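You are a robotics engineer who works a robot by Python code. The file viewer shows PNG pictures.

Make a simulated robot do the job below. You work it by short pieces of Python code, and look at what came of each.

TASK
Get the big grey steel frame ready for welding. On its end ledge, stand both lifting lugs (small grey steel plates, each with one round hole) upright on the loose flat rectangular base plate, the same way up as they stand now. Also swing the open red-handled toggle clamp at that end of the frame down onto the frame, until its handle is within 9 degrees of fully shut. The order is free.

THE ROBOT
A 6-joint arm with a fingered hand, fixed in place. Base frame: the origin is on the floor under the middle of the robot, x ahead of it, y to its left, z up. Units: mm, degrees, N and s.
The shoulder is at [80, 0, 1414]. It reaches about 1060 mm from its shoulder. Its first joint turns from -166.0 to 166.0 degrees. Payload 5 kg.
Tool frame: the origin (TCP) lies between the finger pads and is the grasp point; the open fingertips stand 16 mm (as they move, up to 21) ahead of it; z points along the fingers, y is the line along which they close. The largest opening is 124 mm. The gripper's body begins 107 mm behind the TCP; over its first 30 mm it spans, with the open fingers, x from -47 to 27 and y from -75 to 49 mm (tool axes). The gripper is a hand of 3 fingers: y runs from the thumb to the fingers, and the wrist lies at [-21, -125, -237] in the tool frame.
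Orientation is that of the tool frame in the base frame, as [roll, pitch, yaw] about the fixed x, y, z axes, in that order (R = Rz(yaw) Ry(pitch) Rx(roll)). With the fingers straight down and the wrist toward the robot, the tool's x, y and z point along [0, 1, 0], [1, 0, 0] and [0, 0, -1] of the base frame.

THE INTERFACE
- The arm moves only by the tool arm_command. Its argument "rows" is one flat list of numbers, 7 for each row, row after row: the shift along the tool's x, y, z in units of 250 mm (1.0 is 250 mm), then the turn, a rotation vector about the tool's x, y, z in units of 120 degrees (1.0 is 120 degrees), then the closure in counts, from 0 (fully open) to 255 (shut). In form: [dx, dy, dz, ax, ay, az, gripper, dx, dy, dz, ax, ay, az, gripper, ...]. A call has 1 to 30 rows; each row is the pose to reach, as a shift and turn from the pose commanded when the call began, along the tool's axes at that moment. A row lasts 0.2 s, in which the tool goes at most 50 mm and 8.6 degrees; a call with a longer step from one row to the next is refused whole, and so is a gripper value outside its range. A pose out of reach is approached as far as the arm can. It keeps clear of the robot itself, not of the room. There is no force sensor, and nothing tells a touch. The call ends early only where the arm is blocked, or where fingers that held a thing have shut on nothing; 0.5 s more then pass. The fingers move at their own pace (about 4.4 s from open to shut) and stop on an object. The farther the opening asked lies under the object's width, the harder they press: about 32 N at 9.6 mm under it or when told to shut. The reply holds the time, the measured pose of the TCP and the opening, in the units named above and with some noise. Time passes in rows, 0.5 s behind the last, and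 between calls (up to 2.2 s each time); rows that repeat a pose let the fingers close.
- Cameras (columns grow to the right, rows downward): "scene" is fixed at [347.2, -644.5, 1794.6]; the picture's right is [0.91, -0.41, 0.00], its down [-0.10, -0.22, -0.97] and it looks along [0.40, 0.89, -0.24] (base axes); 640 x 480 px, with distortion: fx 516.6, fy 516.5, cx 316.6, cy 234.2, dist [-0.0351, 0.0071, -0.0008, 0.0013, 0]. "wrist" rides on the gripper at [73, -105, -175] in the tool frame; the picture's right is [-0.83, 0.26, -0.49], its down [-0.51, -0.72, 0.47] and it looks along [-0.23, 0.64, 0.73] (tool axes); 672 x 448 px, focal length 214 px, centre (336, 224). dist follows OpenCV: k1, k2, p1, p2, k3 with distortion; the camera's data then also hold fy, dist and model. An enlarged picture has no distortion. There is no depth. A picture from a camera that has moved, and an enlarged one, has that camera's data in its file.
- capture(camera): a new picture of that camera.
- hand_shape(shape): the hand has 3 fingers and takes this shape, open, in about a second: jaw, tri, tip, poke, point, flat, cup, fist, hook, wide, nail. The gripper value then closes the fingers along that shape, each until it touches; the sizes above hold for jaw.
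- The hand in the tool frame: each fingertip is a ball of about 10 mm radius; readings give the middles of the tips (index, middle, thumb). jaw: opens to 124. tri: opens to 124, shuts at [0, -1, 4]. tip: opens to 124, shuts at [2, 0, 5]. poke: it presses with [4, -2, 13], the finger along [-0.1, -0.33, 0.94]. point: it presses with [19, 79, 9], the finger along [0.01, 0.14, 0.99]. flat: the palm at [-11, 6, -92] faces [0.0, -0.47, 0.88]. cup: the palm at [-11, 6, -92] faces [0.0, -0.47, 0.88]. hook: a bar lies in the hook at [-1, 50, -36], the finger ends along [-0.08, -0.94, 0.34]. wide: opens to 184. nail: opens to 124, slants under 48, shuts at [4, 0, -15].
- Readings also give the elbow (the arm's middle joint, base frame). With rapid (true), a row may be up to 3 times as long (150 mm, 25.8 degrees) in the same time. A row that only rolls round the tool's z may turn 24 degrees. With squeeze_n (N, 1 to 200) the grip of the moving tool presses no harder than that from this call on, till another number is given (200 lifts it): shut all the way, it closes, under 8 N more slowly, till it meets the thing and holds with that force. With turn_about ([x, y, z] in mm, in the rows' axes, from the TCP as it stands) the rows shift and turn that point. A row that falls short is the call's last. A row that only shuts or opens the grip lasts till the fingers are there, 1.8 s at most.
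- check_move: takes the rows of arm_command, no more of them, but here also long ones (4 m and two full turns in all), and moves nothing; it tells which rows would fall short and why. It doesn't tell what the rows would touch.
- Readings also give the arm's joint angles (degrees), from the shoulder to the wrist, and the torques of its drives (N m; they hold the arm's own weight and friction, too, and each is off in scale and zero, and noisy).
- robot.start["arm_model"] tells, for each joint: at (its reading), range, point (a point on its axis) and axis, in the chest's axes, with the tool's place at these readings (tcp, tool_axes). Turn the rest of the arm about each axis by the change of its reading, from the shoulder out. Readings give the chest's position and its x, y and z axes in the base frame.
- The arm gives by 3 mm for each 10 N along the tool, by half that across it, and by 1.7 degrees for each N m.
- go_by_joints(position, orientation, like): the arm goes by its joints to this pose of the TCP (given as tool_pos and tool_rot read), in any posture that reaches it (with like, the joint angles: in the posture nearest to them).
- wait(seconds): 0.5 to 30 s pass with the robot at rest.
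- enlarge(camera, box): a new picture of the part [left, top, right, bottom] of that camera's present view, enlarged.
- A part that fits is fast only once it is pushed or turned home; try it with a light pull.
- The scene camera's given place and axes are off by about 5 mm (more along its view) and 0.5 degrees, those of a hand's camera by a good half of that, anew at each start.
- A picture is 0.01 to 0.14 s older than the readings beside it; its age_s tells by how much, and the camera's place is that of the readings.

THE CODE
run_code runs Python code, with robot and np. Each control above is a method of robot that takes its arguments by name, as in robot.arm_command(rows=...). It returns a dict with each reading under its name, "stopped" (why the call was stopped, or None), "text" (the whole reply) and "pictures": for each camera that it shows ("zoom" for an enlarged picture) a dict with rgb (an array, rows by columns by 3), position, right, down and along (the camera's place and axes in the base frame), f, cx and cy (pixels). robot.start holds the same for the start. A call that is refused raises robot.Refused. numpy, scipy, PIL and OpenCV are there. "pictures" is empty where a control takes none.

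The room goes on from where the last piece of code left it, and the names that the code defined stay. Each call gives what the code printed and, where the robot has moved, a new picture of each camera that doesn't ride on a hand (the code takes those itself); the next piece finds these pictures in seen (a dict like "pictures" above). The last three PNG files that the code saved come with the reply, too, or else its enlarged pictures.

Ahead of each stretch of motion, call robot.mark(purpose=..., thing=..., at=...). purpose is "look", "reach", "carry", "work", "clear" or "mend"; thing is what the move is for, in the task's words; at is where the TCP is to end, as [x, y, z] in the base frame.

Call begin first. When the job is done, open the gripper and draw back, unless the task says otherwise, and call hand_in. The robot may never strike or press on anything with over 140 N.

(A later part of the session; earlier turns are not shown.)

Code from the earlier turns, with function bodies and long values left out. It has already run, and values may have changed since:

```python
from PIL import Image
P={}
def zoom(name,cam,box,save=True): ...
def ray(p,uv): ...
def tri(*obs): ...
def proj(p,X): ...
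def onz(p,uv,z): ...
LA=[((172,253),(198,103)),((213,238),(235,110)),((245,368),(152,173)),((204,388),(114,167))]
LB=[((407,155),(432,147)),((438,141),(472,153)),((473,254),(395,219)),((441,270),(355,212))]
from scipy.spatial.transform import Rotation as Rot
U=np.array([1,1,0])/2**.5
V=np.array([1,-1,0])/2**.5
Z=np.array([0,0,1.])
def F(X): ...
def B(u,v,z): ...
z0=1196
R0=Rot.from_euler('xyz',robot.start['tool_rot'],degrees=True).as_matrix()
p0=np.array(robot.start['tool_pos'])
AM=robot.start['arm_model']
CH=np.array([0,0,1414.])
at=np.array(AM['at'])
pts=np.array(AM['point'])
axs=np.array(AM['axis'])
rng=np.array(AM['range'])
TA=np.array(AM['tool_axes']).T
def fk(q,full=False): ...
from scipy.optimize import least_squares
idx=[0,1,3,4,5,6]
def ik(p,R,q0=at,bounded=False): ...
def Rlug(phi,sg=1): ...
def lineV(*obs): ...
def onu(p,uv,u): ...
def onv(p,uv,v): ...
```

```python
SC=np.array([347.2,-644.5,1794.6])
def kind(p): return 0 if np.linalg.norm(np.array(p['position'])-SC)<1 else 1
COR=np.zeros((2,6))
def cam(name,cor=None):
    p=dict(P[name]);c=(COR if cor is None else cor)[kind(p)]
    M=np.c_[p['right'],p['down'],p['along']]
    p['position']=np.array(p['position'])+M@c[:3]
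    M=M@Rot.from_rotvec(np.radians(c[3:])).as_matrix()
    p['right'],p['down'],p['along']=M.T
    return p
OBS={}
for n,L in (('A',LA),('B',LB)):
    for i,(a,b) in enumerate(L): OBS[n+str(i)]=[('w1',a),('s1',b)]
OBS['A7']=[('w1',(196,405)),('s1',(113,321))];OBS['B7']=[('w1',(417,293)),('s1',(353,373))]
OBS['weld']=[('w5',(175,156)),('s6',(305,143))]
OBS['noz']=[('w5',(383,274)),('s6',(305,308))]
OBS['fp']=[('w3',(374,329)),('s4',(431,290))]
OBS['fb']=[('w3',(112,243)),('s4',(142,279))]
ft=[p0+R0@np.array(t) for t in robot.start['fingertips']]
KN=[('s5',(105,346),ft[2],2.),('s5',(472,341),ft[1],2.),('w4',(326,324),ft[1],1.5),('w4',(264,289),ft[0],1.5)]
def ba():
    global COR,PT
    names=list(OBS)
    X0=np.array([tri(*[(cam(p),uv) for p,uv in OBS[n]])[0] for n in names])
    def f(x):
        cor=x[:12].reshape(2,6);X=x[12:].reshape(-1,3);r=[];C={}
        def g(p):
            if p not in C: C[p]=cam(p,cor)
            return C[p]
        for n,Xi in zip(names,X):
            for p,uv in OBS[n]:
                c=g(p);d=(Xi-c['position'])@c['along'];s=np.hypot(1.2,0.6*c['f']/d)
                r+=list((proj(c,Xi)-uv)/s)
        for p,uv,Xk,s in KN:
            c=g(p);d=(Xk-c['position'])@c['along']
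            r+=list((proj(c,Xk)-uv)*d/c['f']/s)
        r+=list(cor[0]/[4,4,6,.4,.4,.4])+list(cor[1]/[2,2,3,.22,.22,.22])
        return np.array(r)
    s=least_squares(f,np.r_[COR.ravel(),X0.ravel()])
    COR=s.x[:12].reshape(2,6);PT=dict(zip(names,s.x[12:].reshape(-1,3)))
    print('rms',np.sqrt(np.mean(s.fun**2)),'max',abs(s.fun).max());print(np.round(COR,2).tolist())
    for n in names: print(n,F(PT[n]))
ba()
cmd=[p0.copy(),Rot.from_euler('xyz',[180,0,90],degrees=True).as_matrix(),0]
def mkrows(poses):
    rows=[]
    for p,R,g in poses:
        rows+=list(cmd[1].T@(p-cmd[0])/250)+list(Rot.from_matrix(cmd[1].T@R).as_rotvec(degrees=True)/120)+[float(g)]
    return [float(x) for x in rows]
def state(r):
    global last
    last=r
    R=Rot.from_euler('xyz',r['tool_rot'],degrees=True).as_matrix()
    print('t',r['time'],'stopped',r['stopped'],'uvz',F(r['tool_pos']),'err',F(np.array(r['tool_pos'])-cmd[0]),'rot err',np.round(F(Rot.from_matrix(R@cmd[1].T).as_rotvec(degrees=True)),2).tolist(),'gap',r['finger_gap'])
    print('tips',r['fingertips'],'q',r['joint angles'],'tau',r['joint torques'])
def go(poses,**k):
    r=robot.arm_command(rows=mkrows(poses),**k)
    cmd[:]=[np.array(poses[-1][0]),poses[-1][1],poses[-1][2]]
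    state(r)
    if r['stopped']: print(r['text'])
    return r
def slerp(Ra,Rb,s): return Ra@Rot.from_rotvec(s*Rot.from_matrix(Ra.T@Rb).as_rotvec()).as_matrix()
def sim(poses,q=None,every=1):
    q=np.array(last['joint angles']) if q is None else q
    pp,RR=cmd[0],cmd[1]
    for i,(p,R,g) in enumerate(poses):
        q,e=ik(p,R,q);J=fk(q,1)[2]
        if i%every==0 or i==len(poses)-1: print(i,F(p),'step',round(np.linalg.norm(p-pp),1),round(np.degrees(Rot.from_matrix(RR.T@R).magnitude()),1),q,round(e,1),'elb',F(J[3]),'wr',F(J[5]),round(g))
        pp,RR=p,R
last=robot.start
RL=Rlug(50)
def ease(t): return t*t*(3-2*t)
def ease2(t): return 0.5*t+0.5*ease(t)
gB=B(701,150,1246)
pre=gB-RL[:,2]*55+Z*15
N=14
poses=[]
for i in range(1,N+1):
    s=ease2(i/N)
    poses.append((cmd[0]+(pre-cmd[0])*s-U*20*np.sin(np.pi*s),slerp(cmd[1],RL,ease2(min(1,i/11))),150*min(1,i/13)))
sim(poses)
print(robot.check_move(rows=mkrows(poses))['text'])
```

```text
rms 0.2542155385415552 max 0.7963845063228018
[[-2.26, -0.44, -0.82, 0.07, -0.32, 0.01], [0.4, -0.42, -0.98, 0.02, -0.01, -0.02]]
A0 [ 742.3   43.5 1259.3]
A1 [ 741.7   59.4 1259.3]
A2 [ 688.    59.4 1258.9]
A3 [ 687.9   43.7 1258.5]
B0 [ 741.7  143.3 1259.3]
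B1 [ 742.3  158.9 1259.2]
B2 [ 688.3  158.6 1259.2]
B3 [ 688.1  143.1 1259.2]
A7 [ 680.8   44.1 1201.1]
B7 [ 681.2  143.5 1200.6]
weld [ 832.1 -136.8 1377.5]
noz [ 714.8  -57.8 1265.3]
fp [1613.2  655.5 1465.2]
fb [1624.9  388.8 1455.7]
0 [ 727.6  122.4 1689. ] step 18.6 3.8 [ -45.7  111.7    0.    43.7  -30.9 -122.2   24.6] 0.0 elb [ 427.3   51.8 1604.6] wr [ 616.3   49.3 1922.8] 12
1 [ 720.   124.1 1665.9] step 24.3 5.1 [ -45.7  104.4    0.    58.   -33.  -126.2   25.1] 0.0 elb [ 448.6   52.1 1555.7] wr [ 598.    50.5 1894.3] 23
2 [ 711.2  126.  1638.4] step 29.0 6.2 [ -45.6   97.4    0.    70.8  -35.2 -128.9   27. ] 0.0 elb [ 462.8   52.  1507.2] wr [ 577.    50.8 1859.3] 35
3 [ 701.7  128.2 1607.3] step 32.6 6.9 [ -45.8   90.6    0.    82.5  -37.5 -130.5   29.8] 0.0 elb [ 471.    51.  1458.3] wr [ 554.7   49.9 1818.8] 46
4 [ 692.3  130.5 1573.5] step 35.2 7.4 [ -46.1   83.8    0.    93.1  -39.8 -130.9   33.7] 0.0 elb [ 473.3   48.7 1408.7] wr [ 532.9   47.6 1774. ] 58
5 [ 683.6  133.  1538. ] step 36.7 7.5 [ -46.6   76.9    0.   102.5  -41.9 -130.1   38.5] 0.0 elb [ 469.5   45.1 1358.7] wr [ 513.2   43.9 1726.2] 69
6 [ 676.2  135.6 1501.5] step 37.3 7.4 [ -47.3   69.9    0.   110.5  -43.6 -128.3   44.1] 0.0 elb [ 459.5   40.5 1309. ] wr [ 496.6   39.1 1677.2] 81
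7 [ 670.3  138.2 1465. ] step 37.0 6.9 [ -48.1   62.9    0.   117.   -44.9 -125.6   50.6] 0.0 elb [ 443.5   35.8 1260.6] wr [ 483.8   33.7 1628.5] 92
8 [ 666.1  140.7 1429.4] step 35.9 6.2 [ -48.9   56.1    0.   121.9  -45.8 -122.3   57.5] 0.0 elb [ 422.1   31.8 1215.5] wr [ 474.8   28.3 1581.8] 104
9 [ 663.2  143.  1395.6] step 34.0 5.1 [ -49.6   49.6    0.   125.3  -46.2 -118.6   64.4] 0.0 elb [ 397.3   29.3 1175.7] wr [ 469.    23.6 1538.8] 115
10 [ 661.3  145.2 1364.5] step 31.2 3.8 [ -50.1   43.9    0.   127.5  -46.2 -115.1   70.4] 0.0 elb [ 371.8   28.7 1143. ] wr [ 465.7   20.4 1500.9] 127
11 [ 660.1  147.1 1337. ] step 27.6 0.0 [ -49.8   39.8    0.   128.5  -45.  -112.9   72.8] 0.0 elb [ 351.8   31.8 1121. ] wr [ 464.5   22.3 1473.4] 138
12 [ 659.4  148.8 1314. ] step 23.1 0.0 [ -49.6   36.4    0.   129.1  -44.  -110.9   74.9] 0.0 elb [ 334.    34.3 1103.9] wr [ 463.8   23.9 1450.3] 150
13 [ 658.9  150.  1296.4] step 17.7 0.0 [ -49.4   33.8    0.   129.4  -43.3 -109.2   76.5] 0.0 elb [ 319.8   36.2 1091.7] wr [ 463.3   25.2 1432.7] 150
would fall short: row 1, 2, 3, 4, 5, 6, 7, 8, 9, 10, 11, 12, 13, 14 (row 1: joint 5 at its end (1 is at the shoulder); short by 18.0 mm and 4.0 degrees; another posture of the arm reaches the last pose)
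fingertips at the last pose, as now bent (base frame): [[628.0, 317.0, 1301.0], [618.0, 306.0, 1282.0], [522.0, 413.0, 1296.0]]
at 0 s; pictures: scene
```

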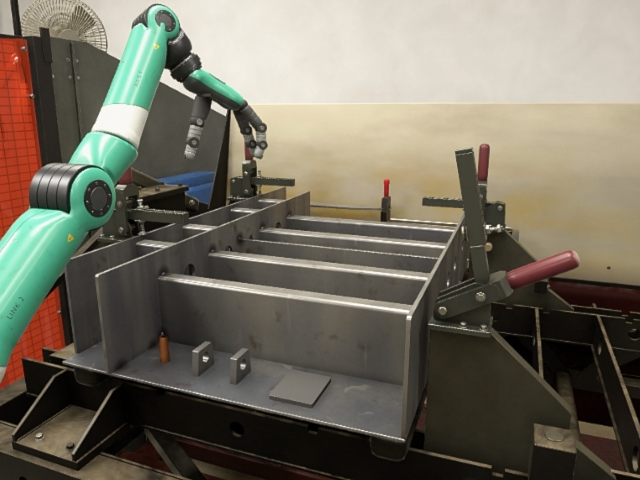

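```python
q0,_=ik(cmd[0],cmd[1],at)
q1,_=ik(pre,RL,[-49.4,33.8,0,129.4,-43.3,-109.2,76.5])
print(q0,q1)
N=16
poses=[]
for i in range(1,N+1):
    s=ease2(i/N);q=q0+(q1-q0)*s;q[5]+=2*np.sin(np.pi*s)
    p,R=fk(q);R=Rot.from_matrix(R).as_matrix()
    poses.append((p,R,150*min(1,i/(N-1))))
poses[-1]=(pre,RL,150)
sim(poses)
print(robot.check_move(rows=mkrows(poses))['text'])
```

```text
[ -45.9  120.6    0.    25.7  -28.6 -115.6   26.2] [ -49.4   33.8    0.   129.4  -43.3 -109.2   76.5]
0 [ 749.   121.4 1693. ] step 20.6 2.5 [ -46.   117.4    0.    29.5  -29.2 -115.2   28. ] 0.0 elb [ 406.5   50.5 1640.6] wr [ 640.3   46.5 1927.5] 10
1 [ 767.   121.7 1674.7] step 25.7 3.2 [ -46.2  113.3    0.    34.4  -29.9 -114.6   30.4] 0.0 elb [ 421.7   49.2 1615. ] wr [ 651.5   44.6 1905.2] 20
2 [ 785.7  122.1 1651.8] step 29.5 3.8 [ -46.4  108.5    0.    40.2  -30.7 -113.9   33.2] 0.0 elb [ 437.4   47.6 1583.4] wr [ 662.3   42.3 1877.3] 30
3 [ 803.   122.6 1624.8] step 32.1 4.3 [ -46.6  103.     0.    46.8  -31.6 -113.1   36.4] 0.0 elb [ 451.8   45.7 1546.2] wr [ 671.1   39.6 1844.3] 40
4 [ 817.2  123.2 1594.1] step 33.8 4.7 [ -46.8   97.     0.    53.9  -32.6 -112.4   39.9] 0.0 elb [ 463.3   43.6 1504.2] wr [ 676.5   36.8 1806.7] 50
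5 [ 826.7  124.  1560.5] step 34.9 4.9 [ -47.1   90.6    0.    61.6  -33.7 -111.7   43.6] 0.0 elb [ 470.7   41.5 1458.4] wr [ 677.3   33.9 1765.5] 60
6 [ 830.3  125.1 1525.1] step 35.7 5.1 [ -47.4   84.     0.    69.5  -34.8 -111.    47.4] 0.0 elb [ 473.    39.4 1410.3] wr [ 672.5   31.2 1721.9] 70
7 [ 827.2  126.6 1488.9] step 36.3 5.2 [ -47.6   77.2    0.    77.6  -36.  -110.4   51.3] 0.0 elb [ 469.6   37.5 1361.2] wr [ 661.8   28.7 1677.4] 80
8 [ 817.4  128.5 1453.3] step 37.0 5.2 [ -47.9   70.5    0.    85.6  -37.1 -110.    55.3] 0.0 elb [ 460.4   36.  1313. ] wr [ 645.3   26.6 1633.4] 90
9 [ 801.4  130.9 1419.5] step 37.4 5.0 [ -48.2   63.8    0.    93.6  -38.2 -109.7   59.1] 0.0 elb [ 445.9   34.9 1266.9] wr [ 623.5   25.  1591.5] 100
10 [ 780.3  133.8 1388.6] step 37.5 4.8 [ -48.5   57.5    0.   101.2  -39.3 -109.5   62.8] 0.0 elb [ 427.    34.2 1224.5] wr [ 597.5   24.  1552.9] 110
11 [ 755.6  137.  1361.5] step 36.8 4.5 [ -48.7   51.5    0.   108.4  -40.3 -109.3   66.3] 0.0 elb [ 405.2   34.  1186.8] wr [ 568.9   23.5 1518.6] 120
12 [ 729.2  140.5 1338.6] step 35.1 4.2 [ -48.9   46.     0.   114.9  -41.2 -109.3   69.5] 0.0 elb [ 381.8   34.3 1154.4] wr [ 539.2   23.5 1489.2] 130
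13 [ 702.9  144.  1320.2] step 32.2 3.7 [ -49.1   41.1    0.   120.7  -42.1 -109.3   72.3] 0.0 elb [ 358.6   34.8 1127.8] wr [ 510.5   23.9 1465.1] 140
14 [ 678.9  147.2 1306.3] step 28.0 3.1 [ -49.3   37.     0.   125.6  -42.7 -109.2   74.6] 0.0 elb [ 337.4   35.5 1106.9] wr [ 484.6   24.5 1446.3] 150
15 [ 658.9  150.  1296.4] step 22.5 2.4 [ -49.4   33.8    0.   129.4  -43.3 -109.2   76.5] 0.0 elb [ 319.8   36.2 1091.7] wr [ 463.3   25.2 1432.7] 150
every row is in reach
fingertips at the last pose, as now bent (base frame): [[628.0, 317.0, 1301.0], [618.0, 306.0, 1282.0], [522.0, 413.0, 1296.0]]
at 0 s; pictures: scene
```

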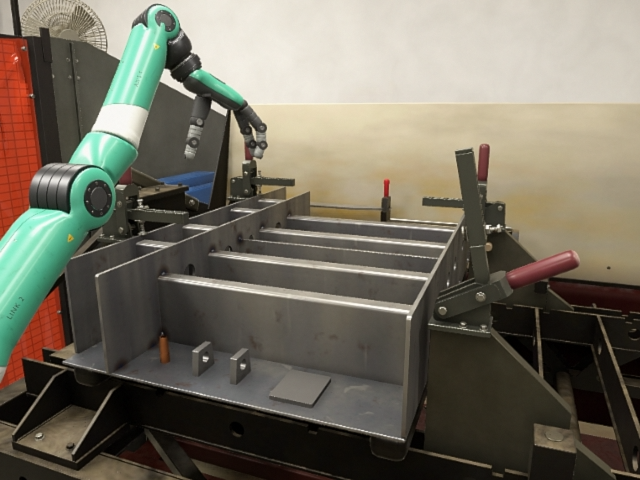

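```python
pre=B(690,150.5,1305)
q1,_=ik(pre,RL,q1)
N=16
poses=[]
for i in range(1,N+1):
    s=ease2(i/N);q=q0+(q1-q0)*s;q[5]+=1.0*np.sin(np.pi*s);q[3]+=13*np.sin(np.pi*s)
    p,R=fk(q);R=Rot.from_matrix(R).as_matrix()
    poses.append((p,R,160*min(1,i/(N-1))))
poses[-1]=(pre,RL,160)
sim(poses)
print(robot.check_move(rows=mkrows(poses))['text'])
```

```text
0 [ 747.   121.4 1702. ] step 14.3 3.7 [ -46.   117.5    0.    30.8  -29.1 -115.2   28.1] 0.0 elb [ 406.    50.6 1641.3] wr [ 632.7   46.8 1933.9] 11
1 [ 762.   121.8 1695.1] step 16.4 4.7 [ -46.1  113.6    0.    37.4  -29.8 -114.7   30.5] 0.0 elb [ 420.8   49.4 1616.7] wr [ 634.    45.2 1919.2] 21
2 [ 776.4  122.3 1685.4] step 17.4 5.5 [ -46.3  108.9    0.    45.   -30.6 -114.1   33.4] 0.0 elb [ 436.1   47.9 1586.3] wr [ 633.4   43.5 1899.4] 32
3 [ 788.4  122.9 1672. ] step 18.0 6.0 [ -46.5  103.6    0.    53.4  -31.4 -113.4   36.7] 0.0 elb [ 450.3   46.2 1550.6] wr [ 630.2   41.5 1874. ] 43
4 [ 796.7  123.9 1654.2] step 19.7 6.3 [ -46.7   97.9    0.    62.3  -32.4 -112.6   40.3] 0.0 elb [ 462.    44.4 1510.2] wr [ 624.3   39.5 1842.8] 53
5 [ 800.6  125.2 1631.2] step 23.3 6.3 [ -47.    91.7    0.    71.2  -33.4 -111.9   44.1] 0.0 elb [ 469.9   42.4 1466.2] wr [ 615.9   37.5 1806.3] 64
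6 [ 800.1  126.8 1603. ] step 28.3 6.0 [ -47.2   85.3    0.    79.8  -34.4 -111.2   48.1] 0.0 elb [ 473.    40.6 1419.8] wr [ 605.8   35.5 1765.3] 75
7 [ 795.4  128.7 1569.8] step 33.5 5.5 [ -47.5   78.8    0.    87.8  -35.5 -110.5   52.1] 0.0 elb [ 470.9   38.8 1372.5] wr [ 594.4   33.6 1721.4] 85
8 [ 787.4  131.  1532.8] step 38.0 4.9 [ -47.7   72.3    0.    95.1  -36.6 -109.9   56.2] 0.0 elb [ 463.4   37.4 1325.7] wr [ 582.3   31.8 1676.2] 96
9 [ 776.5  133.6 1493.4] step 41.0 4.3 [ -47.9   65.9    0.   101.5  -37.7 -109.4   60.1] 0.0 elb [ 451.    36.3 1280.9] wr [ 569.8   30.2 1631.4] 107
10 [ 763.4  136.4 1453.4] step 42.1 3.8 [ -48.2   59.7    0.   107.   -38.7 -108.9   64. ] 0.0 elb [ 434.4   35.6 1239.4] wr [ 557.    28.8 1588.5] 117
11 [ 748.7  139.4 1414.9] step 41.3 3.3 [ -48.4   54.     0.   111.7  -39.6 -108.5   67.5] 0.0 elb [ 414.8   35.3 1202.1] wr [ 543.8   27.7 1549. ] 128
12 [ 733.   142.5 1379.6] step 38.8 2.9 [ -48.6   48.7    0.   115.7  -40.5 -108.2   70.8] 0.0 elb [ 393.7   35.4 1170. ] wr [ 530.4   26.8 1513.8] 139
13 [ 717.3  145.5 1348.9] step 34.6 2.5 [ -48.8   44.     0.   119.1  -41.3 -107.9   73.7] 0.0 elb [ 372.6   35.7 1143.2] wr [ 517.2   26.2 1483.8] 149
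14 [ 702.5  148.2 1323.8] step 29.2 2.1 [ -48.9   40.     0.   121.8  -41.9 -107.6   76.2] 0.0 elb [ 353.2   36.2 1122.1] wr [ 504.9   25.8 1459.5] 160
15 [ 690.   150.5 1305. ] step 22.7 1.6 [ -49.1   37.     0.   124.   -42.4 -107.4   78.1] 0.0 elb [ 337.1   36.8 1106.5] wr [ 494.4   25.7 1441.3] 160
every row is in reach
fingertips at the last pose, as now bent (base frame): [[651.0, 339.0, 1310.0], [641.0, 327.0, 1290.0], [544.0, 435.0, 1304.0]]
at 0 s; pictures: scene
```

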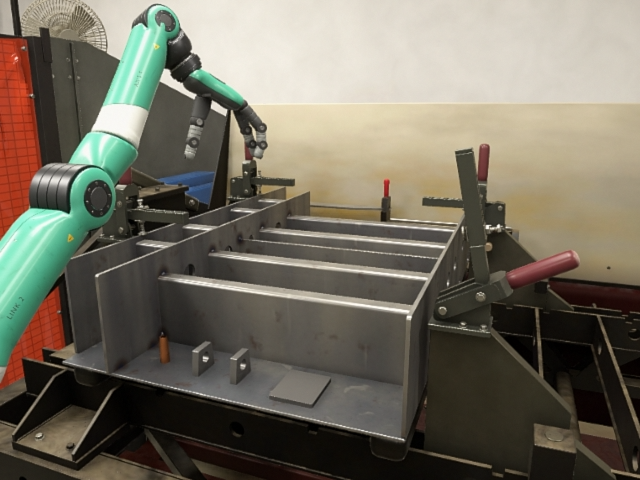

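```python
robot.mark(purpose='reach',thing='lifting lug nearer the base plate',at=[float(x) for x in gB])
r=go(poses)
def snap(name,cam_='wrist',save=True):
    p=robot.capture(camera=cam_)['pictures'][cam_];P[name]=p
    if save: Image.fromarray(p['rgb']).save(name+'.png')
    return p
def zoom(name,cam_,box,save=True):
    z=robot.enlarge(camera=cam_,box=[float(b) for b in box])['pictures']['zoom'];P[name]=z
    if save: Image.fromarray(z['rgb']).save(name+'.png')
    return z
snap('wa')
zoom('sa','scene',[150,280,310,400])
```

```text
t 3.7 stopped None uvz [ 689.6  150.1 1304.2] err [-0.4 -0.4 -0.8] rot err [-0.13, 0.1, 0.25] gap 43.3
tips [[7.6, 27.8, 3.9], [-15.0, 29.8, 4.2], [0.6, -29.7, 2.7]] q [-49.2, 36.7, 0.0, 124.3, -42.5, -107.2, 77.9] tau [-0.41, 24.41, -1.25, 3.93, -0.48, 1.97, 0.12]
at 4 s; pictures: scene, wa.png, sa.png
```

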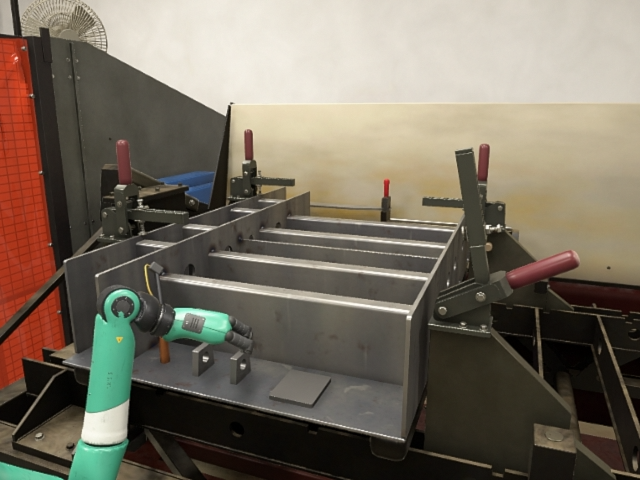

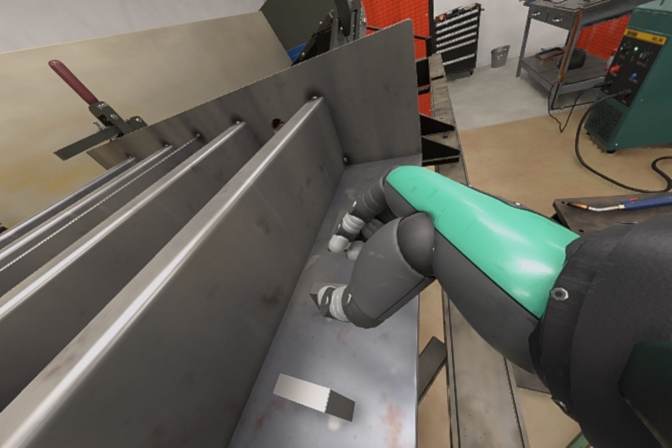

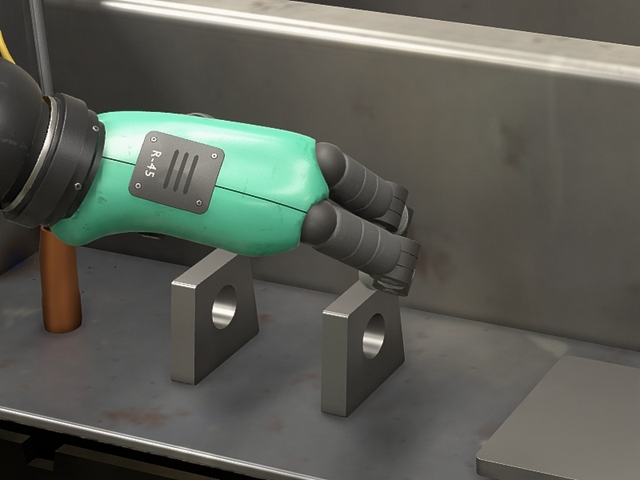

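```python
zoom('wa1','wrist',[255,355,375,435])
zoom('wa2','wrist',[250,195,460,335])
zoom('wa3','wrist',[280,0,460,120])
for n in ['A0','A1','A2','A3','A7']: print(n,proj(cam('wa1'),PT[n]))
for n in ['B0','B1','B2','B3']: print(n,proj(cam('wa2'),PT[n]))
def tipsW(r):
    R=Rot.from_euler('xyz',r['tool_rot'],degrees=True).as_matrix()
    return [np.array(r['tool_pos'])+R@np.array(t) for t in r['fingertips']]
print([proj(cam('wa2'),t) for t in tipsW(last)])
```

```text
A0 [ 82.6 198.2]
A1 [128.4  86.2]
A2 [409.6 174.7]
A3 [379.6 305.9]
A7 [535.3 361.6]
B0 [187.  304.8]
B1 [199.5 268.4]
B2 [328.5 279.8]
B3 [319.3 320.2]
[array([276.5, 153. ]), array([331.3, 180.5]), array([246.6, 319.1])]
at 4 s; pictures: wa1.png, wa2.png, wa3.png
```

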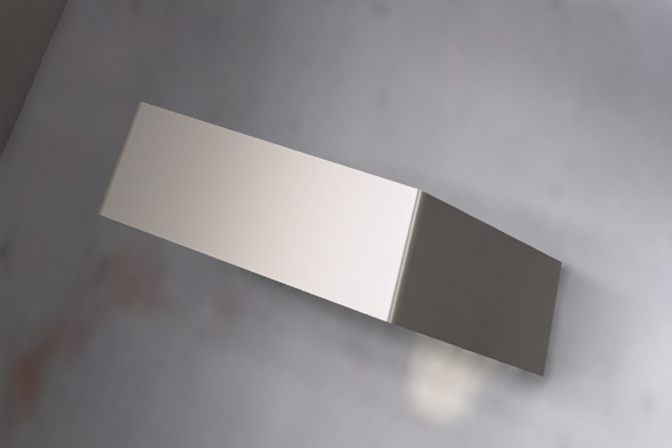

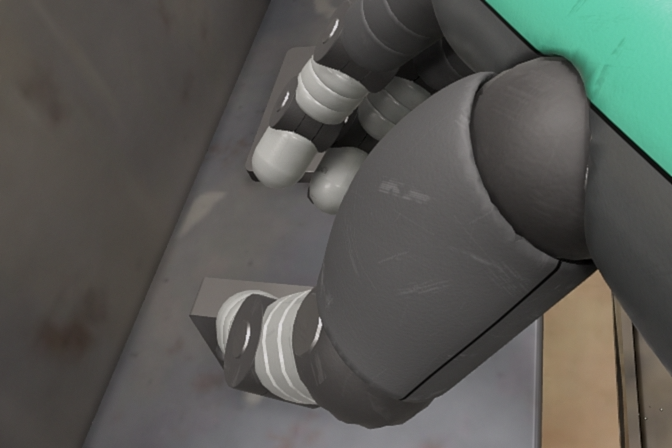

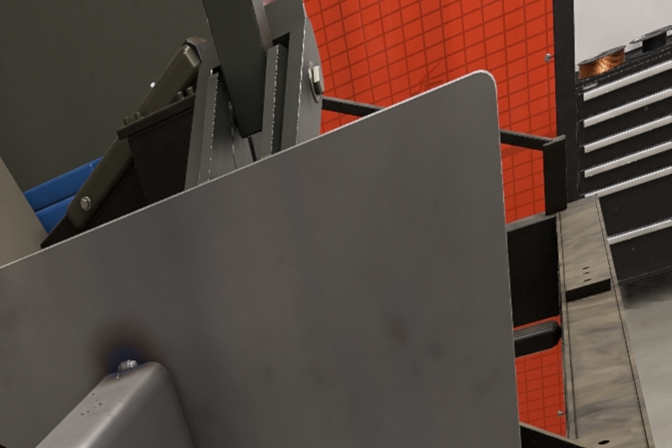

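```python
for n in ['wa','wa1','wa2','wa3']: print(n,P[n]['position'],np.round(P[n]['along'],4).tolist())
OBS['A0'].append(('wa1',(99,214)));OBS['A1'].append(('wa1',(141,101)));OBS['A2'].append(('wa1',(421,190)));OBS['A3'].append(('wa1',(391,322)));OBS['A7'].append(('wa1',(544,376)))
OBS['A6']=[('wa1',(561,262)),('s1',(151,329))]
OBS['B0'].append(('wa2',(190,315)));OBS['B1'].append(('wa2',(205,278)))
OBS['bolt']=[('wa3',(320,80)),('s3',(226,266))]
tw=tipsW(last)
KN+=[('wa2',(278,161),tw[0],1.5),('wa2',(334,188),tw[1],1.5)]
GR={}
PC={}
def grp(name):
    return None if kind(P[name])==0 else ('0' if name[1].isdigit() else name[1])
def cam(name,cor=None,pc=None):
    p=dict(P[name]);c=(COR if cor is None else cor)[kind(p)].copy()
    pc=PC if pc is None else pc
    g=grp(name)
    if g in pc: c=c+pc[g]
    M=np.c_[p['right'],p['down'],p['along']]
    p['position']=np.array(p['position'])+M@c[:3]
    M=M@Rot.from_rotvec(np.radians(c[3:])).as_matrix()
    p['right'],p['down'],p['along']=M.T
    return p
def ba():
    global COR,PT,PC
    names=list(OBS);gs=sorted({grp(p) for n in names for p,_ in OBS[n]}-{None});k=12+6*len(gs)
    X0=np.array([tri(*[(cam(p),uv) for p,uv in OBS[n]])[0] for n in names])
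    def f(x):
        cor=x[:12].reshape(2,6);pc=dict(zip(gs,x[12:k].reshape(-1,6)));X=x[k:].reshape(-1,3);r=[];C={}
        def g(p):
            if p not in C: C[p]=cam(p,cor,pc)
            return C[p]
        for n,Xi in zip(names,X):
            for p,uv in OBS[n]:
                c=g(p);d=(Xi-c['position'])@c['along'];s=np.hypot(1.2,0.5*c['f']/d)
                r+=list((proj(c,Xi)-uv)/s)
        for p,uv,Xk,s in KN:
            c=g(p);d=(Xk-c['position'])@c['along']
            r+=list((proj(c,Xk)-uv)*d/c['f']/s)
        r+=list(cor[0]/[4,4,6,.4,.4,.4])+list(cor[1]/[2,2,3,.22,.22,.22])
        for c in pc.values(): r+=list(c/[.5,.5,.5,.12,.12,.12])
        return np.array(r)
    s=least_squares(f,np.r_[COR.ravel(),np.zeros(k-12),X0.ravel()])
    COR=s.x[:12].reshape(2,6);PC=dict(zip(gs,s.x[12:k].reshape(-1,6)));PT=dict(zip(names,s.x[k:].reshape(-1,3)))
    print('rms',np.sqrt(np.mean(s.fun**2)),'max',abs(s.fun).max());print(np.round(COR,2).tolist())
    for n in names: print(n,F(PT[n]))
ba()
zb=(PT['A7'][2]+PT['B7'][2]+PT['A6'][2])/3
for uv,uv2 in [((405,410),(405,381)),((105,346),(105,318))]:
    X=onz(cam('s2'),uv,zb);print('plate bottom',F(X),'top',F(onu(cam('s2'),uv2,X@U)))
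for zt in (zb+10,zb+12):
  print('plate',[F(onz(cam('s2'),uv,zt)) for uv in [(258,133),(545,189),(405,384),(97,317)]])
  print('plate',[F(onz(cam('w2'),uv,zt)) for uv in [(201,140),(348,83),(275,351)]])
vB=(PT['B1']@V+PT['B2']@V)/2
for uv in [(446,214),(430,288),(419,262),(455,238)]: print('hole',F(onv(cam('s1'),uv,vB)))
```

```text
wa [ 456.2  395.  1470.8] [0.7472, -0.1618, -0.6446]
wa1 [ 456.2  395.  1470.8] [0.7472, -0.1618, -0.6446]
wa2 [ 456.2  395.  1470.8] [0.7472, -0.1618, -0.6446]
wa3 [ 456.2  395.  1470.8] [0.7472, -0.1618, -0.6446]
rms 0.3242984726694319 max 1.1121683562082514
[[-1.86, -0.4, -6.67, -0.01, -0.28, -0.05], [-0.07, -1.64, -1.8, 0.04, -0.04, -0.0]]
A0 [ 742.8   43.  1255.3]
A1 [ 742.4   59.  1255.5]
A2 [ 688.3   59.  1255.1]
A3 [ 688.3   43.1 1254.7]
B0 [ 742.8  143.1 1255.4]
B1 [ 742.9  159.1 1255.4]
B2 [ 688.6  158.8 1255.6]
B3 [ 688.5  143.1 1255.5]
A7 [ 681.1   43.4 1196.8]
B7 [ 681.5  143.6 1196.5]
weld [ 833.7 -138.9 1373.9]
noz [ 715.4  -59.2 1261.3]
fp [1619.4  658.8 1462.8]
fb [1631.5  390.5 1452.9]
A6 [ 681.6   59.3 1196.6]
bolt [ 716.9  659.1 1460.2]
plate bottom [ 657.4  351.  1196.6] top [ 657.4  351.1 1206.2]
plate bottom [ 656.3  253.6 1196.6] top [ 656.3  253.8 1206.1]
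plate [array([ 776.1,  251. , 1206.6]), array([ 776.1,  352.4, 1206.6]), array([ 655.3,  351.9, 1206.6]), array([ 655.2,  251.7, 1206.6])]
plate [array([ 775.9,  250.6, 1206.6]), array([ 775.7,  351.1, 1206.6]), array([ 656.4,  251.1, 1206.6])]
plate [array([ 772.7,  252.5, 1208.6]), array([ 772.7,  353.5, 1208.6]), array([ 652.4,  353.1, 1208.6]), array([ 652.2,  253.2, 1208.6])]
plate [array([ 775.8,  249.8, 1208.6]), array([ 775.5,  350. , 1208.6]), array([ 656.6,  250.4, 1208.6])]
hole [ 723.8  158.9 1240.6]
hole [ 710.5  158.9 1218. ]
hole [ 703.5  158.9 1231.7]
hole [ 729.6  158.9 1228.2]
at 4 s; pictures: none, as the robot has not moved
```

```python
def line(pa,pb,n,Ra,Rb,ga,gb,e=ease2):
    return [(pa+(pb-pa)*e(i/n),slerp(Ra,Rb,e(i/n)),ga+(gb-ga)*i/n) for i in range(1,n+1)]
gB=B(700.3,151.3,1245.5)
robot.mark(purpose='reach',thing='lifting lug nearer the base plate',at=[float(x) for x in gB])
poses=line(cmd[0],gB,5,RL,RL,160,170)+[(gB,RL,255)]
r=go(poses)
snap('wb',save=False)
zoom('wb1','wrist',[270,200,420,320])
zoom('sb','scene',[195,325,285,395])
```

```text
t 7.0 stopped None uvz [ 700.5  151.2 1245.9] err [ 0.2 -0.1  0.4] rot err [-0.13, 0.0, 0.05] gap 7.2
tips [[8.5, 13.6, 5.7], [-14.7, 14.3, 4.9], [-0.4, -15.8, 2.0]] q [-49.0, 30.2, 0.0, 122.0, -40.9, -100.7, 83.8] tau [0.59, 22.71, -0.87, 5.36, -0.32, 1.82, 0.04]
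at 7 s; pictures: scene, wb1.png, sb.png
```

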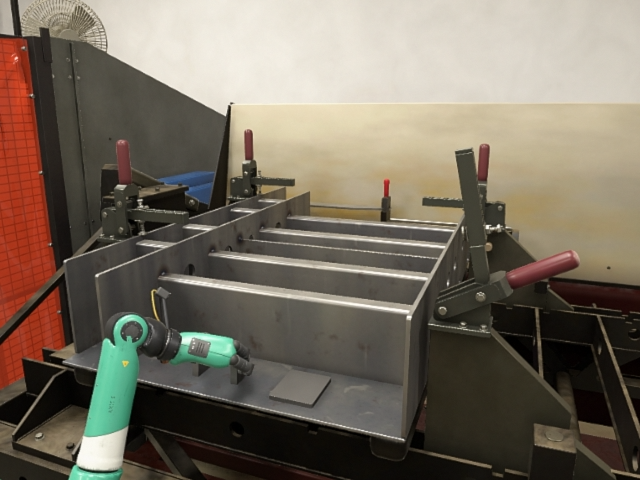

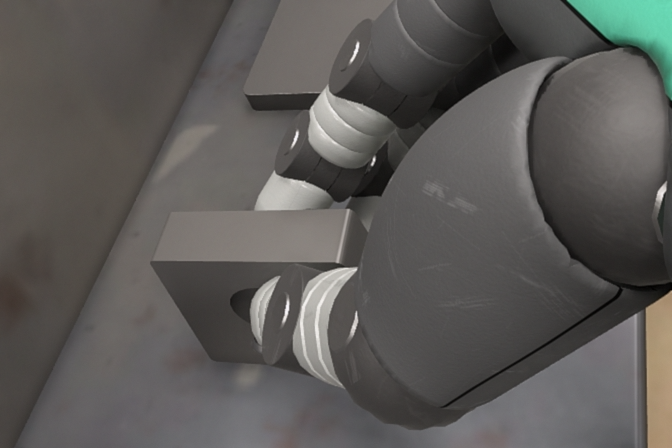

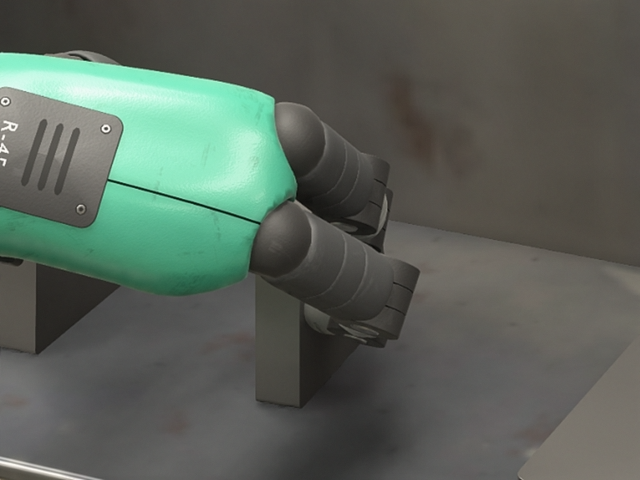

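```python
from PIL import ImageDraw
def lugpts(u,v,zb):
    return np.array([B(u+a*l,v+b*8,zb+h) for l,h in ((27.2,59),(34.5,0)) for a,b in ((1,-1),(1,1),(-1,1),(-1,-1))])
def overlay(name,ptsets=(),balls=(),out=None):
    c=cam(name);im=Image.fromarray(P[name]['rgb']);d=ImageDraw.Draw(im)
    for S in ptsets:
        for X in S:
            x,y=proj(c,X);d.ellipse([x-2,y-2,x+2,y+2],outline=(255,0,0))
    for X in balls:
        x,y=proj(c,X);r=10*c['f']/((X-c['position'])@c['along']);d.ellipse([x-r,y-r,x+r,y+r],outline=(0,0,255))
    im.save(out or name+'_o.png')
overlay('wb1',[lugpts(715.7,151,1196.5)],tipsW(last))
overlay('sb',[lugpts(715.7,151,1196.5)],tipsW(last))
# finger joints in the tool frame (index side discs at x ~ +17)
def ontoolx(name,uv,x):
    o,d=ray(cam(name),uv);R=Rot.from_euler('xyz',last['tool_rot'],degrees=True).as_matrix()
    o=R.T@(o-last['tool_pos']);d=R.T@d;return o+d*(x-o[0])/d[0]
print('DIP',ontoolx('wb1',(293,142),19),'PIP',ontoolx('wb1',(353,56),22),'thumb IP',ontoolx('wb1',(279,312),11),'thumb MP',ontoolx('wb1',(350,328),13))
```

```text
DIP [19.  23.7 -5.2] PIP [ 22.   33.  -36.6] thumb IP [ 11.  -27.  -13.5] thumb MP [ 13.  -43.2 -53.8]
at 7 s; pictures: wb1_o.png, sb_o.png
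```

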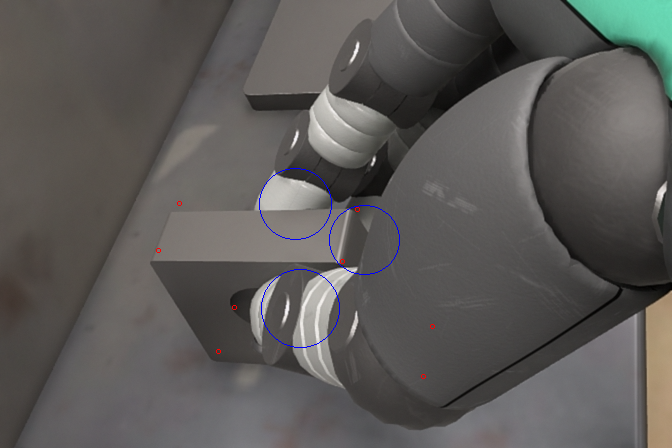

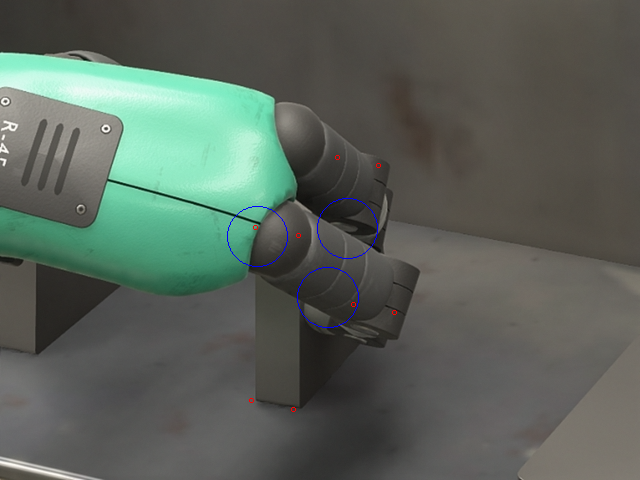

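```python
FB=np.c_[U,V,Z]  # (left-handed) frame axes
LM=lugpts(0,0,0)
def fitlug(ptsobs,edgeobs,x0):
    def W(x): return LM@Rot.from_rotvec(np.radians(FB@x[3:])).as_matrix().T+FB@x[:3]
    def f(x):
        X=W(x);r=[]
        for n,i,uv in ptsobs: r+=list(proj(cam(n),X[i])-uv)
        for n,i,j,uv in edgeobs:
            a,b=proj(cam(n),X[i]),proj(cam(n),X[j]);t=(b-a)/np.linalg.norm(b-a);w_=np.array(uv)-a
            r.append(t[0]*w_[1]-t[1]*w_[0])
        return np.array(r)
    s=least_squares(f,np.r_[x0,0,0,0]);print('lug base uvz',s.x[:3],'rot about U,V,Z',s.x[3:],'res',s.fun);return s.x,W(s.x)
wbp=[('wb1',0,(150,262)),('wb1',1,(171,212)),('wb1',2,(349,209)),('wb1',3,(338,262)),('wb1',4,(213,360))]
x,_=fitlug(wbp,[],[715.7,151,1196.5])
x,_=fitlug(wbp+[('sb',7,(256,401)),('sb',6,(300,407))],[('sb',7,3,(255,280)),('sb',6,2,(302,305)),('sb',6,5,(358,348))],[715.7,151,1196.5])
print('plate corner pred',proj(cam('wb1'),B(776,251,1206.5)),proj(cam('wb1'),B(776,251,1196.5)))
```

```text
lug base uvz [ 717.1  150.  1196.5] rot about U,V,Z [-0.7 -0.3  3.2] res [ 0.9 -1.  -1.3  0.6  0.2  0.  -0.   0.3  0.3  0.1]
lug base uvz [ 717.2  150.3 1196.1] rot about U,V,Z [-0.9 -0.3  3.1] res [ 1.2 -0.9 -1.   0.8 -0.   0.4 -0.3  0.6  0.8 -0.4  0.4 -0.5  0.1  0.7
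 -2.2  1.   1.9]
plate corner pred [242.1  93.8] [250.7 110. ]
at 7 s; pictures: none, as the robot has not moved
```

```python
from scipy.interpolate import CubicSpline,PchipInterpolator
def bez(ctrl,n,Ra,Rb,ga,gb,e=ease2):
    from math import comb
    ctrl=np.array(ctrl);m=len(ctrl)-1;t=np.linspace(0,1,400)
    C=sum(comb(m,i)*((t**i*(1-t)**(m-i))[:,None])*ctrl[i] for i in range(m+1))
    L=np.r_[0,np.cumsum(np.linalg.norm(np.diff(C,axis=0),axis=1))];out=[]
    for i in range(1,n+1):
        s=e(i/n);out.append((np.array([np.interp(s*L[-1],L,C[:,k]) for k in range(3)]),slerp(Ra,Rb,s),ga+(gb-ga)*i/n))
    return out
def goalpose(x,target):
    Rl=Rot.from_rotvec(np.radians(FB@x[3:])).as_matrix()
    return target+Rl.T@(cmd[0]-FB@x[:3]),Rl.T@cmd[1]
xz=x.copy();xz[3:5]=0
pP,RP=goalpose(xz,B(716,331.5,1206.5))
robot.mark(purpose='carry',thing='lifting lug onto the base plate',at=[float(a) for a in pP])
hov=pP+Z*11
poses=bez([cmd[0],cmd[0]+Z*45,cmd[0]+Z*45+V*20,hov+Z*30-V*20,hov+Z*25,hov],13,cmd[1],RP,255,255,e=ease)
sim(poses,every=2)
r=go(poses)
zoom('wc1','wrist',[270,200,420,320])
zoom('sc','scene',[260,345,350,413])
snap('wc')
```

```text
0 [ 700.3  151.4 1249.1] step 3.6 0.1 [ -48.9   30.5    0.   122.1  -40.9 -101.2   83.7] 0.0 elb [ 300.9   40.1 1076.9] wr [ 504.8   26.3 1385.5] 255
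2 [ 700.3  160.  1272.3] step 15.2 0.2 [ -47.9   33.4    0.   122.2  -40.9 -103.3   81.5] 0.0 elb [ 318.    43.2 1089.8] wr [ 505.6   33.7 1408.7] 255
4 [ 700.   198.8 1286.7] step 22.4 0.3 [ -43.2   35.3    0.   122.1  -37.7 -103.6   79.1] 0.0 elb [ 328.7   64.9 1098.6] wr [ 506.7   70.4 1423. ] 255
6 [ 699.7  247.6 1290.8] step 24.8 0.4 [ -37.4   36.2    0.   121.1  -33.3 -102.5   77.5] 0.0 elb [ 331.2   93.2 1102.8] wr [ 507.9  116.8 1427.1] 255
8 [ 699.3  294.2 1289.4] step 22.4 0.3 [ -32.    36.7    0.   119.5  -29.2 -100.5   76.5] 0.0 elb [ 329.1  119.5 1105.1] wr [ 509.2  161.1 1425.7] 255
10 [ 699.1  327.  1279.4] step 15.2 0.2 [-28.4  36.1   0.  117.9 -26.4 -98.   76.3] 0.0 elb [ 321.5  135.9 1102.3] wr [ 510.2  192.3 1415.7] 255
12 [ 699.1  331.6 1266.9] step 3.6 0.1 [-27.9  34.7   0.  117.6 -26.1 -96.4  77. ] 0.0 elb [ 313.7  135.6 1095.8] wr [ 510.6  196.2 1403.2] 255
t 10.0 stopped None uvz [ 698.9  329.9 1265.3] err [-0.2 -1.6 -1.6] rot err [-0.19, -0.01, 0.11] gap 6.8
tips [[6.9, 13.1, 5.8], [-14.7, 14.3, 4.9], [-0.9, -16.3, 4.0]] q [-28.0, 34.6, 0.0, 117.7, -26.1, -96.3, 76.9] tau [-0.46, 28.34, -1.82, 7.64, -0.54, 2.89, 0.35]
at 10 s; pictures: scene, wc1.png, sc.png, wc.png
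```

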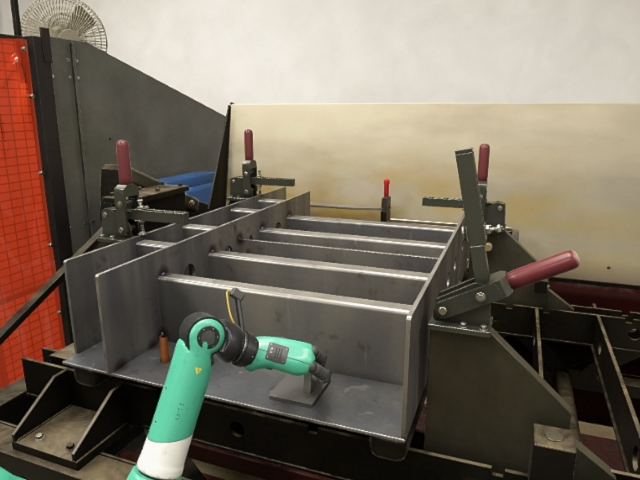

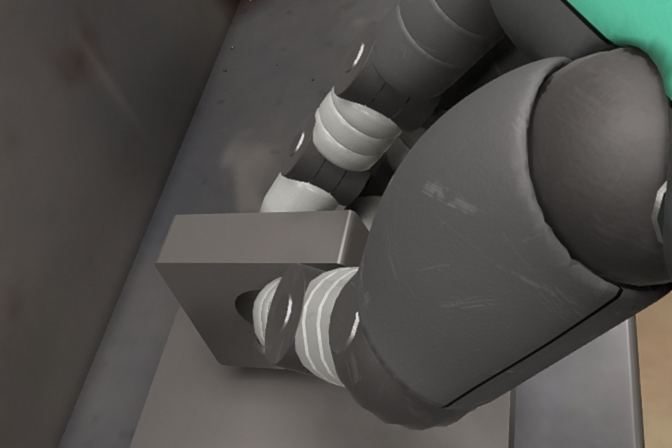

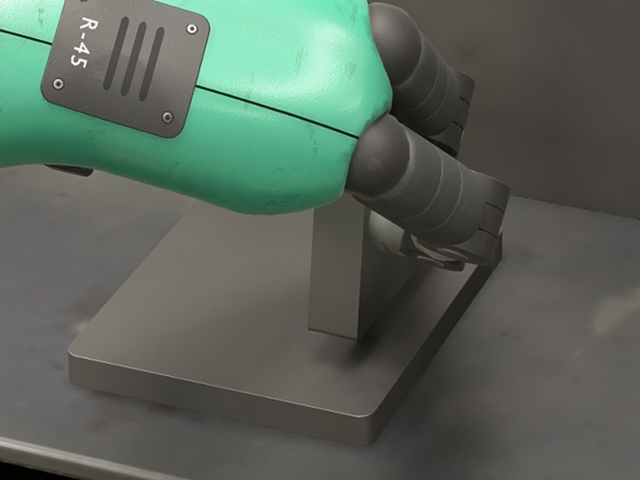

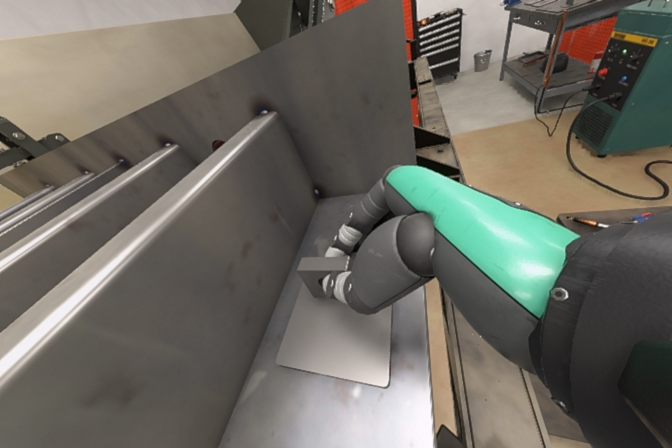

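```python
wcp=[('wc1',0,(156,264)),('wc1',1,(175,215)),('wc1',2,(350,210)),('wc1',3,(340,263)),('wc1',4,(220,364))]
x,_=fitlug(wcp,[],[716,331,1216])
x,XW=fitlug(wcp+[('sc',7,(308,329)),('sc',6,(357,338))],[('sc',7,3,(314,210)),('sc',6,2,(365,210)),('sc',6,5,(400,288))],[716,331,1216])
print([F(a) for a in XW[4:]])
zoom('wc2','wrist',[265,305,405,398])
overlay('wc2',[[B(a,b,c) for a in (656,776) for b in (251.2,351.5) for c in (1196.5,1206.5)]])
```

```text
lug base uvz [ 713.1  331.5 1214.5] rot about U,V,Z [ 0.1 -1.5 -0.1] res [-0.1 -0.5 -0.4  0.9  0.9  0.3 -0.5 -0.4  0.1 -0.3]
lug base uvz [ 712.3  331.  1216. ] rot about U,V,Z [-0.2 -1.7 -0.2] res [-1.3 -0.6 -1.4  0.4  0.8 -0.6 -0.7 -0.6  0.5 -0.7 -0.2  0.9  0.2  2.2
  0.1  1.   0.9]
[array([ 746.8,  323.2, 1214.9]), array([ 746.7,  339.2, 1215. ]), array([ 677.8,  338.9, 1217.1]), array([ 677.8,  322.9, 1217. ])]
at 10 s; pictures: wc2.png, wc2_o.png
```

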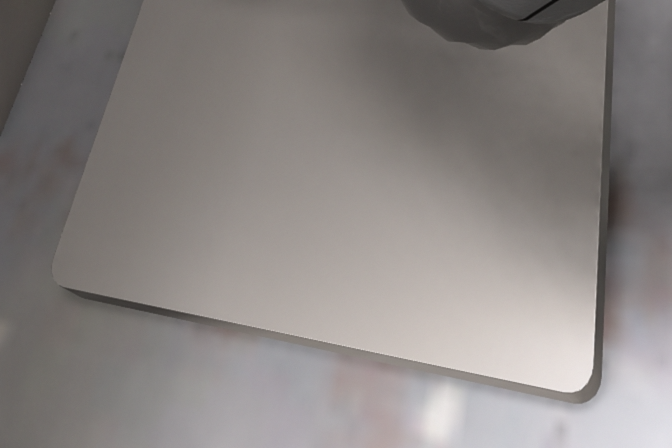

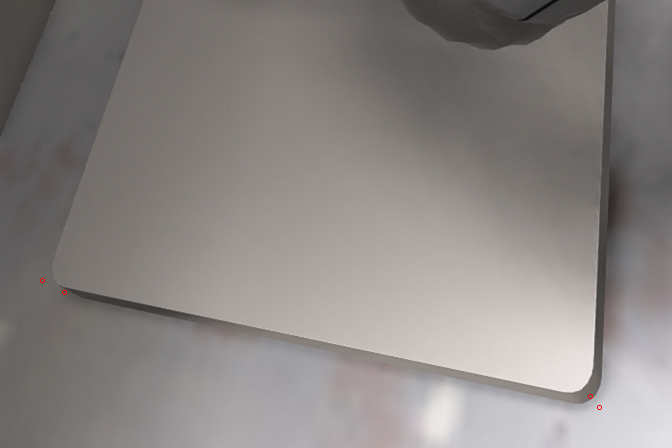

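```python
pS=pP+U*1.5-Z*0.5
r=go(line(cmd[0],pS,4,RP,RP,255,255,e=ease))
gA=B(701.5,51.3,1245.8)
robot.mark(purpose='clear',thing='lifting lug on the base plate',at=[float(a) for a in pS+Z*55-U*10])
r=go([(pS,RP,168)])
zoom('wd1','wrist',[270,200,420,320])
zoom('sd','scene',[260,345,350,413])
```

```text
t 11.0 stopped None uvz [ 700.1  330.9 1256.2] err [-0.5 -0.7  0.8] rot err [-0.2, 0.09, 0.01] gap 6.8
tips [[6.9, 13.1, 5.8], [-14.7, 14.3, 4.9], [-0.9, -16.3, 4.0]] q [-28.1, 33.5, 0.0, 117.4, -26.2, -95.0, 77.6] tau [-0.6, 24.58, -1.91, 6.75, -0.31, 2.29, 0.15]
t 12.3 stopped None uvz [ 700.   328.9 1256.1] err [-0.6 -2.6  0.7] rot err [-0.07, 0.1, 0.06] gap 41.4
tips [[8.4, 31.2, 4.7], [-14.9, 30.8, 5.3], [0.3, -32.4, 2.9]] q [-28.1, 33.4, 0.0, 117.3, -26.1, -94.9, 77.6] tau [0.43, 24.83, -1.7, 5.66, -0.37, 2.02, 0.15]
at 12 s; pictures: scene, wd1.png, sd.png
```

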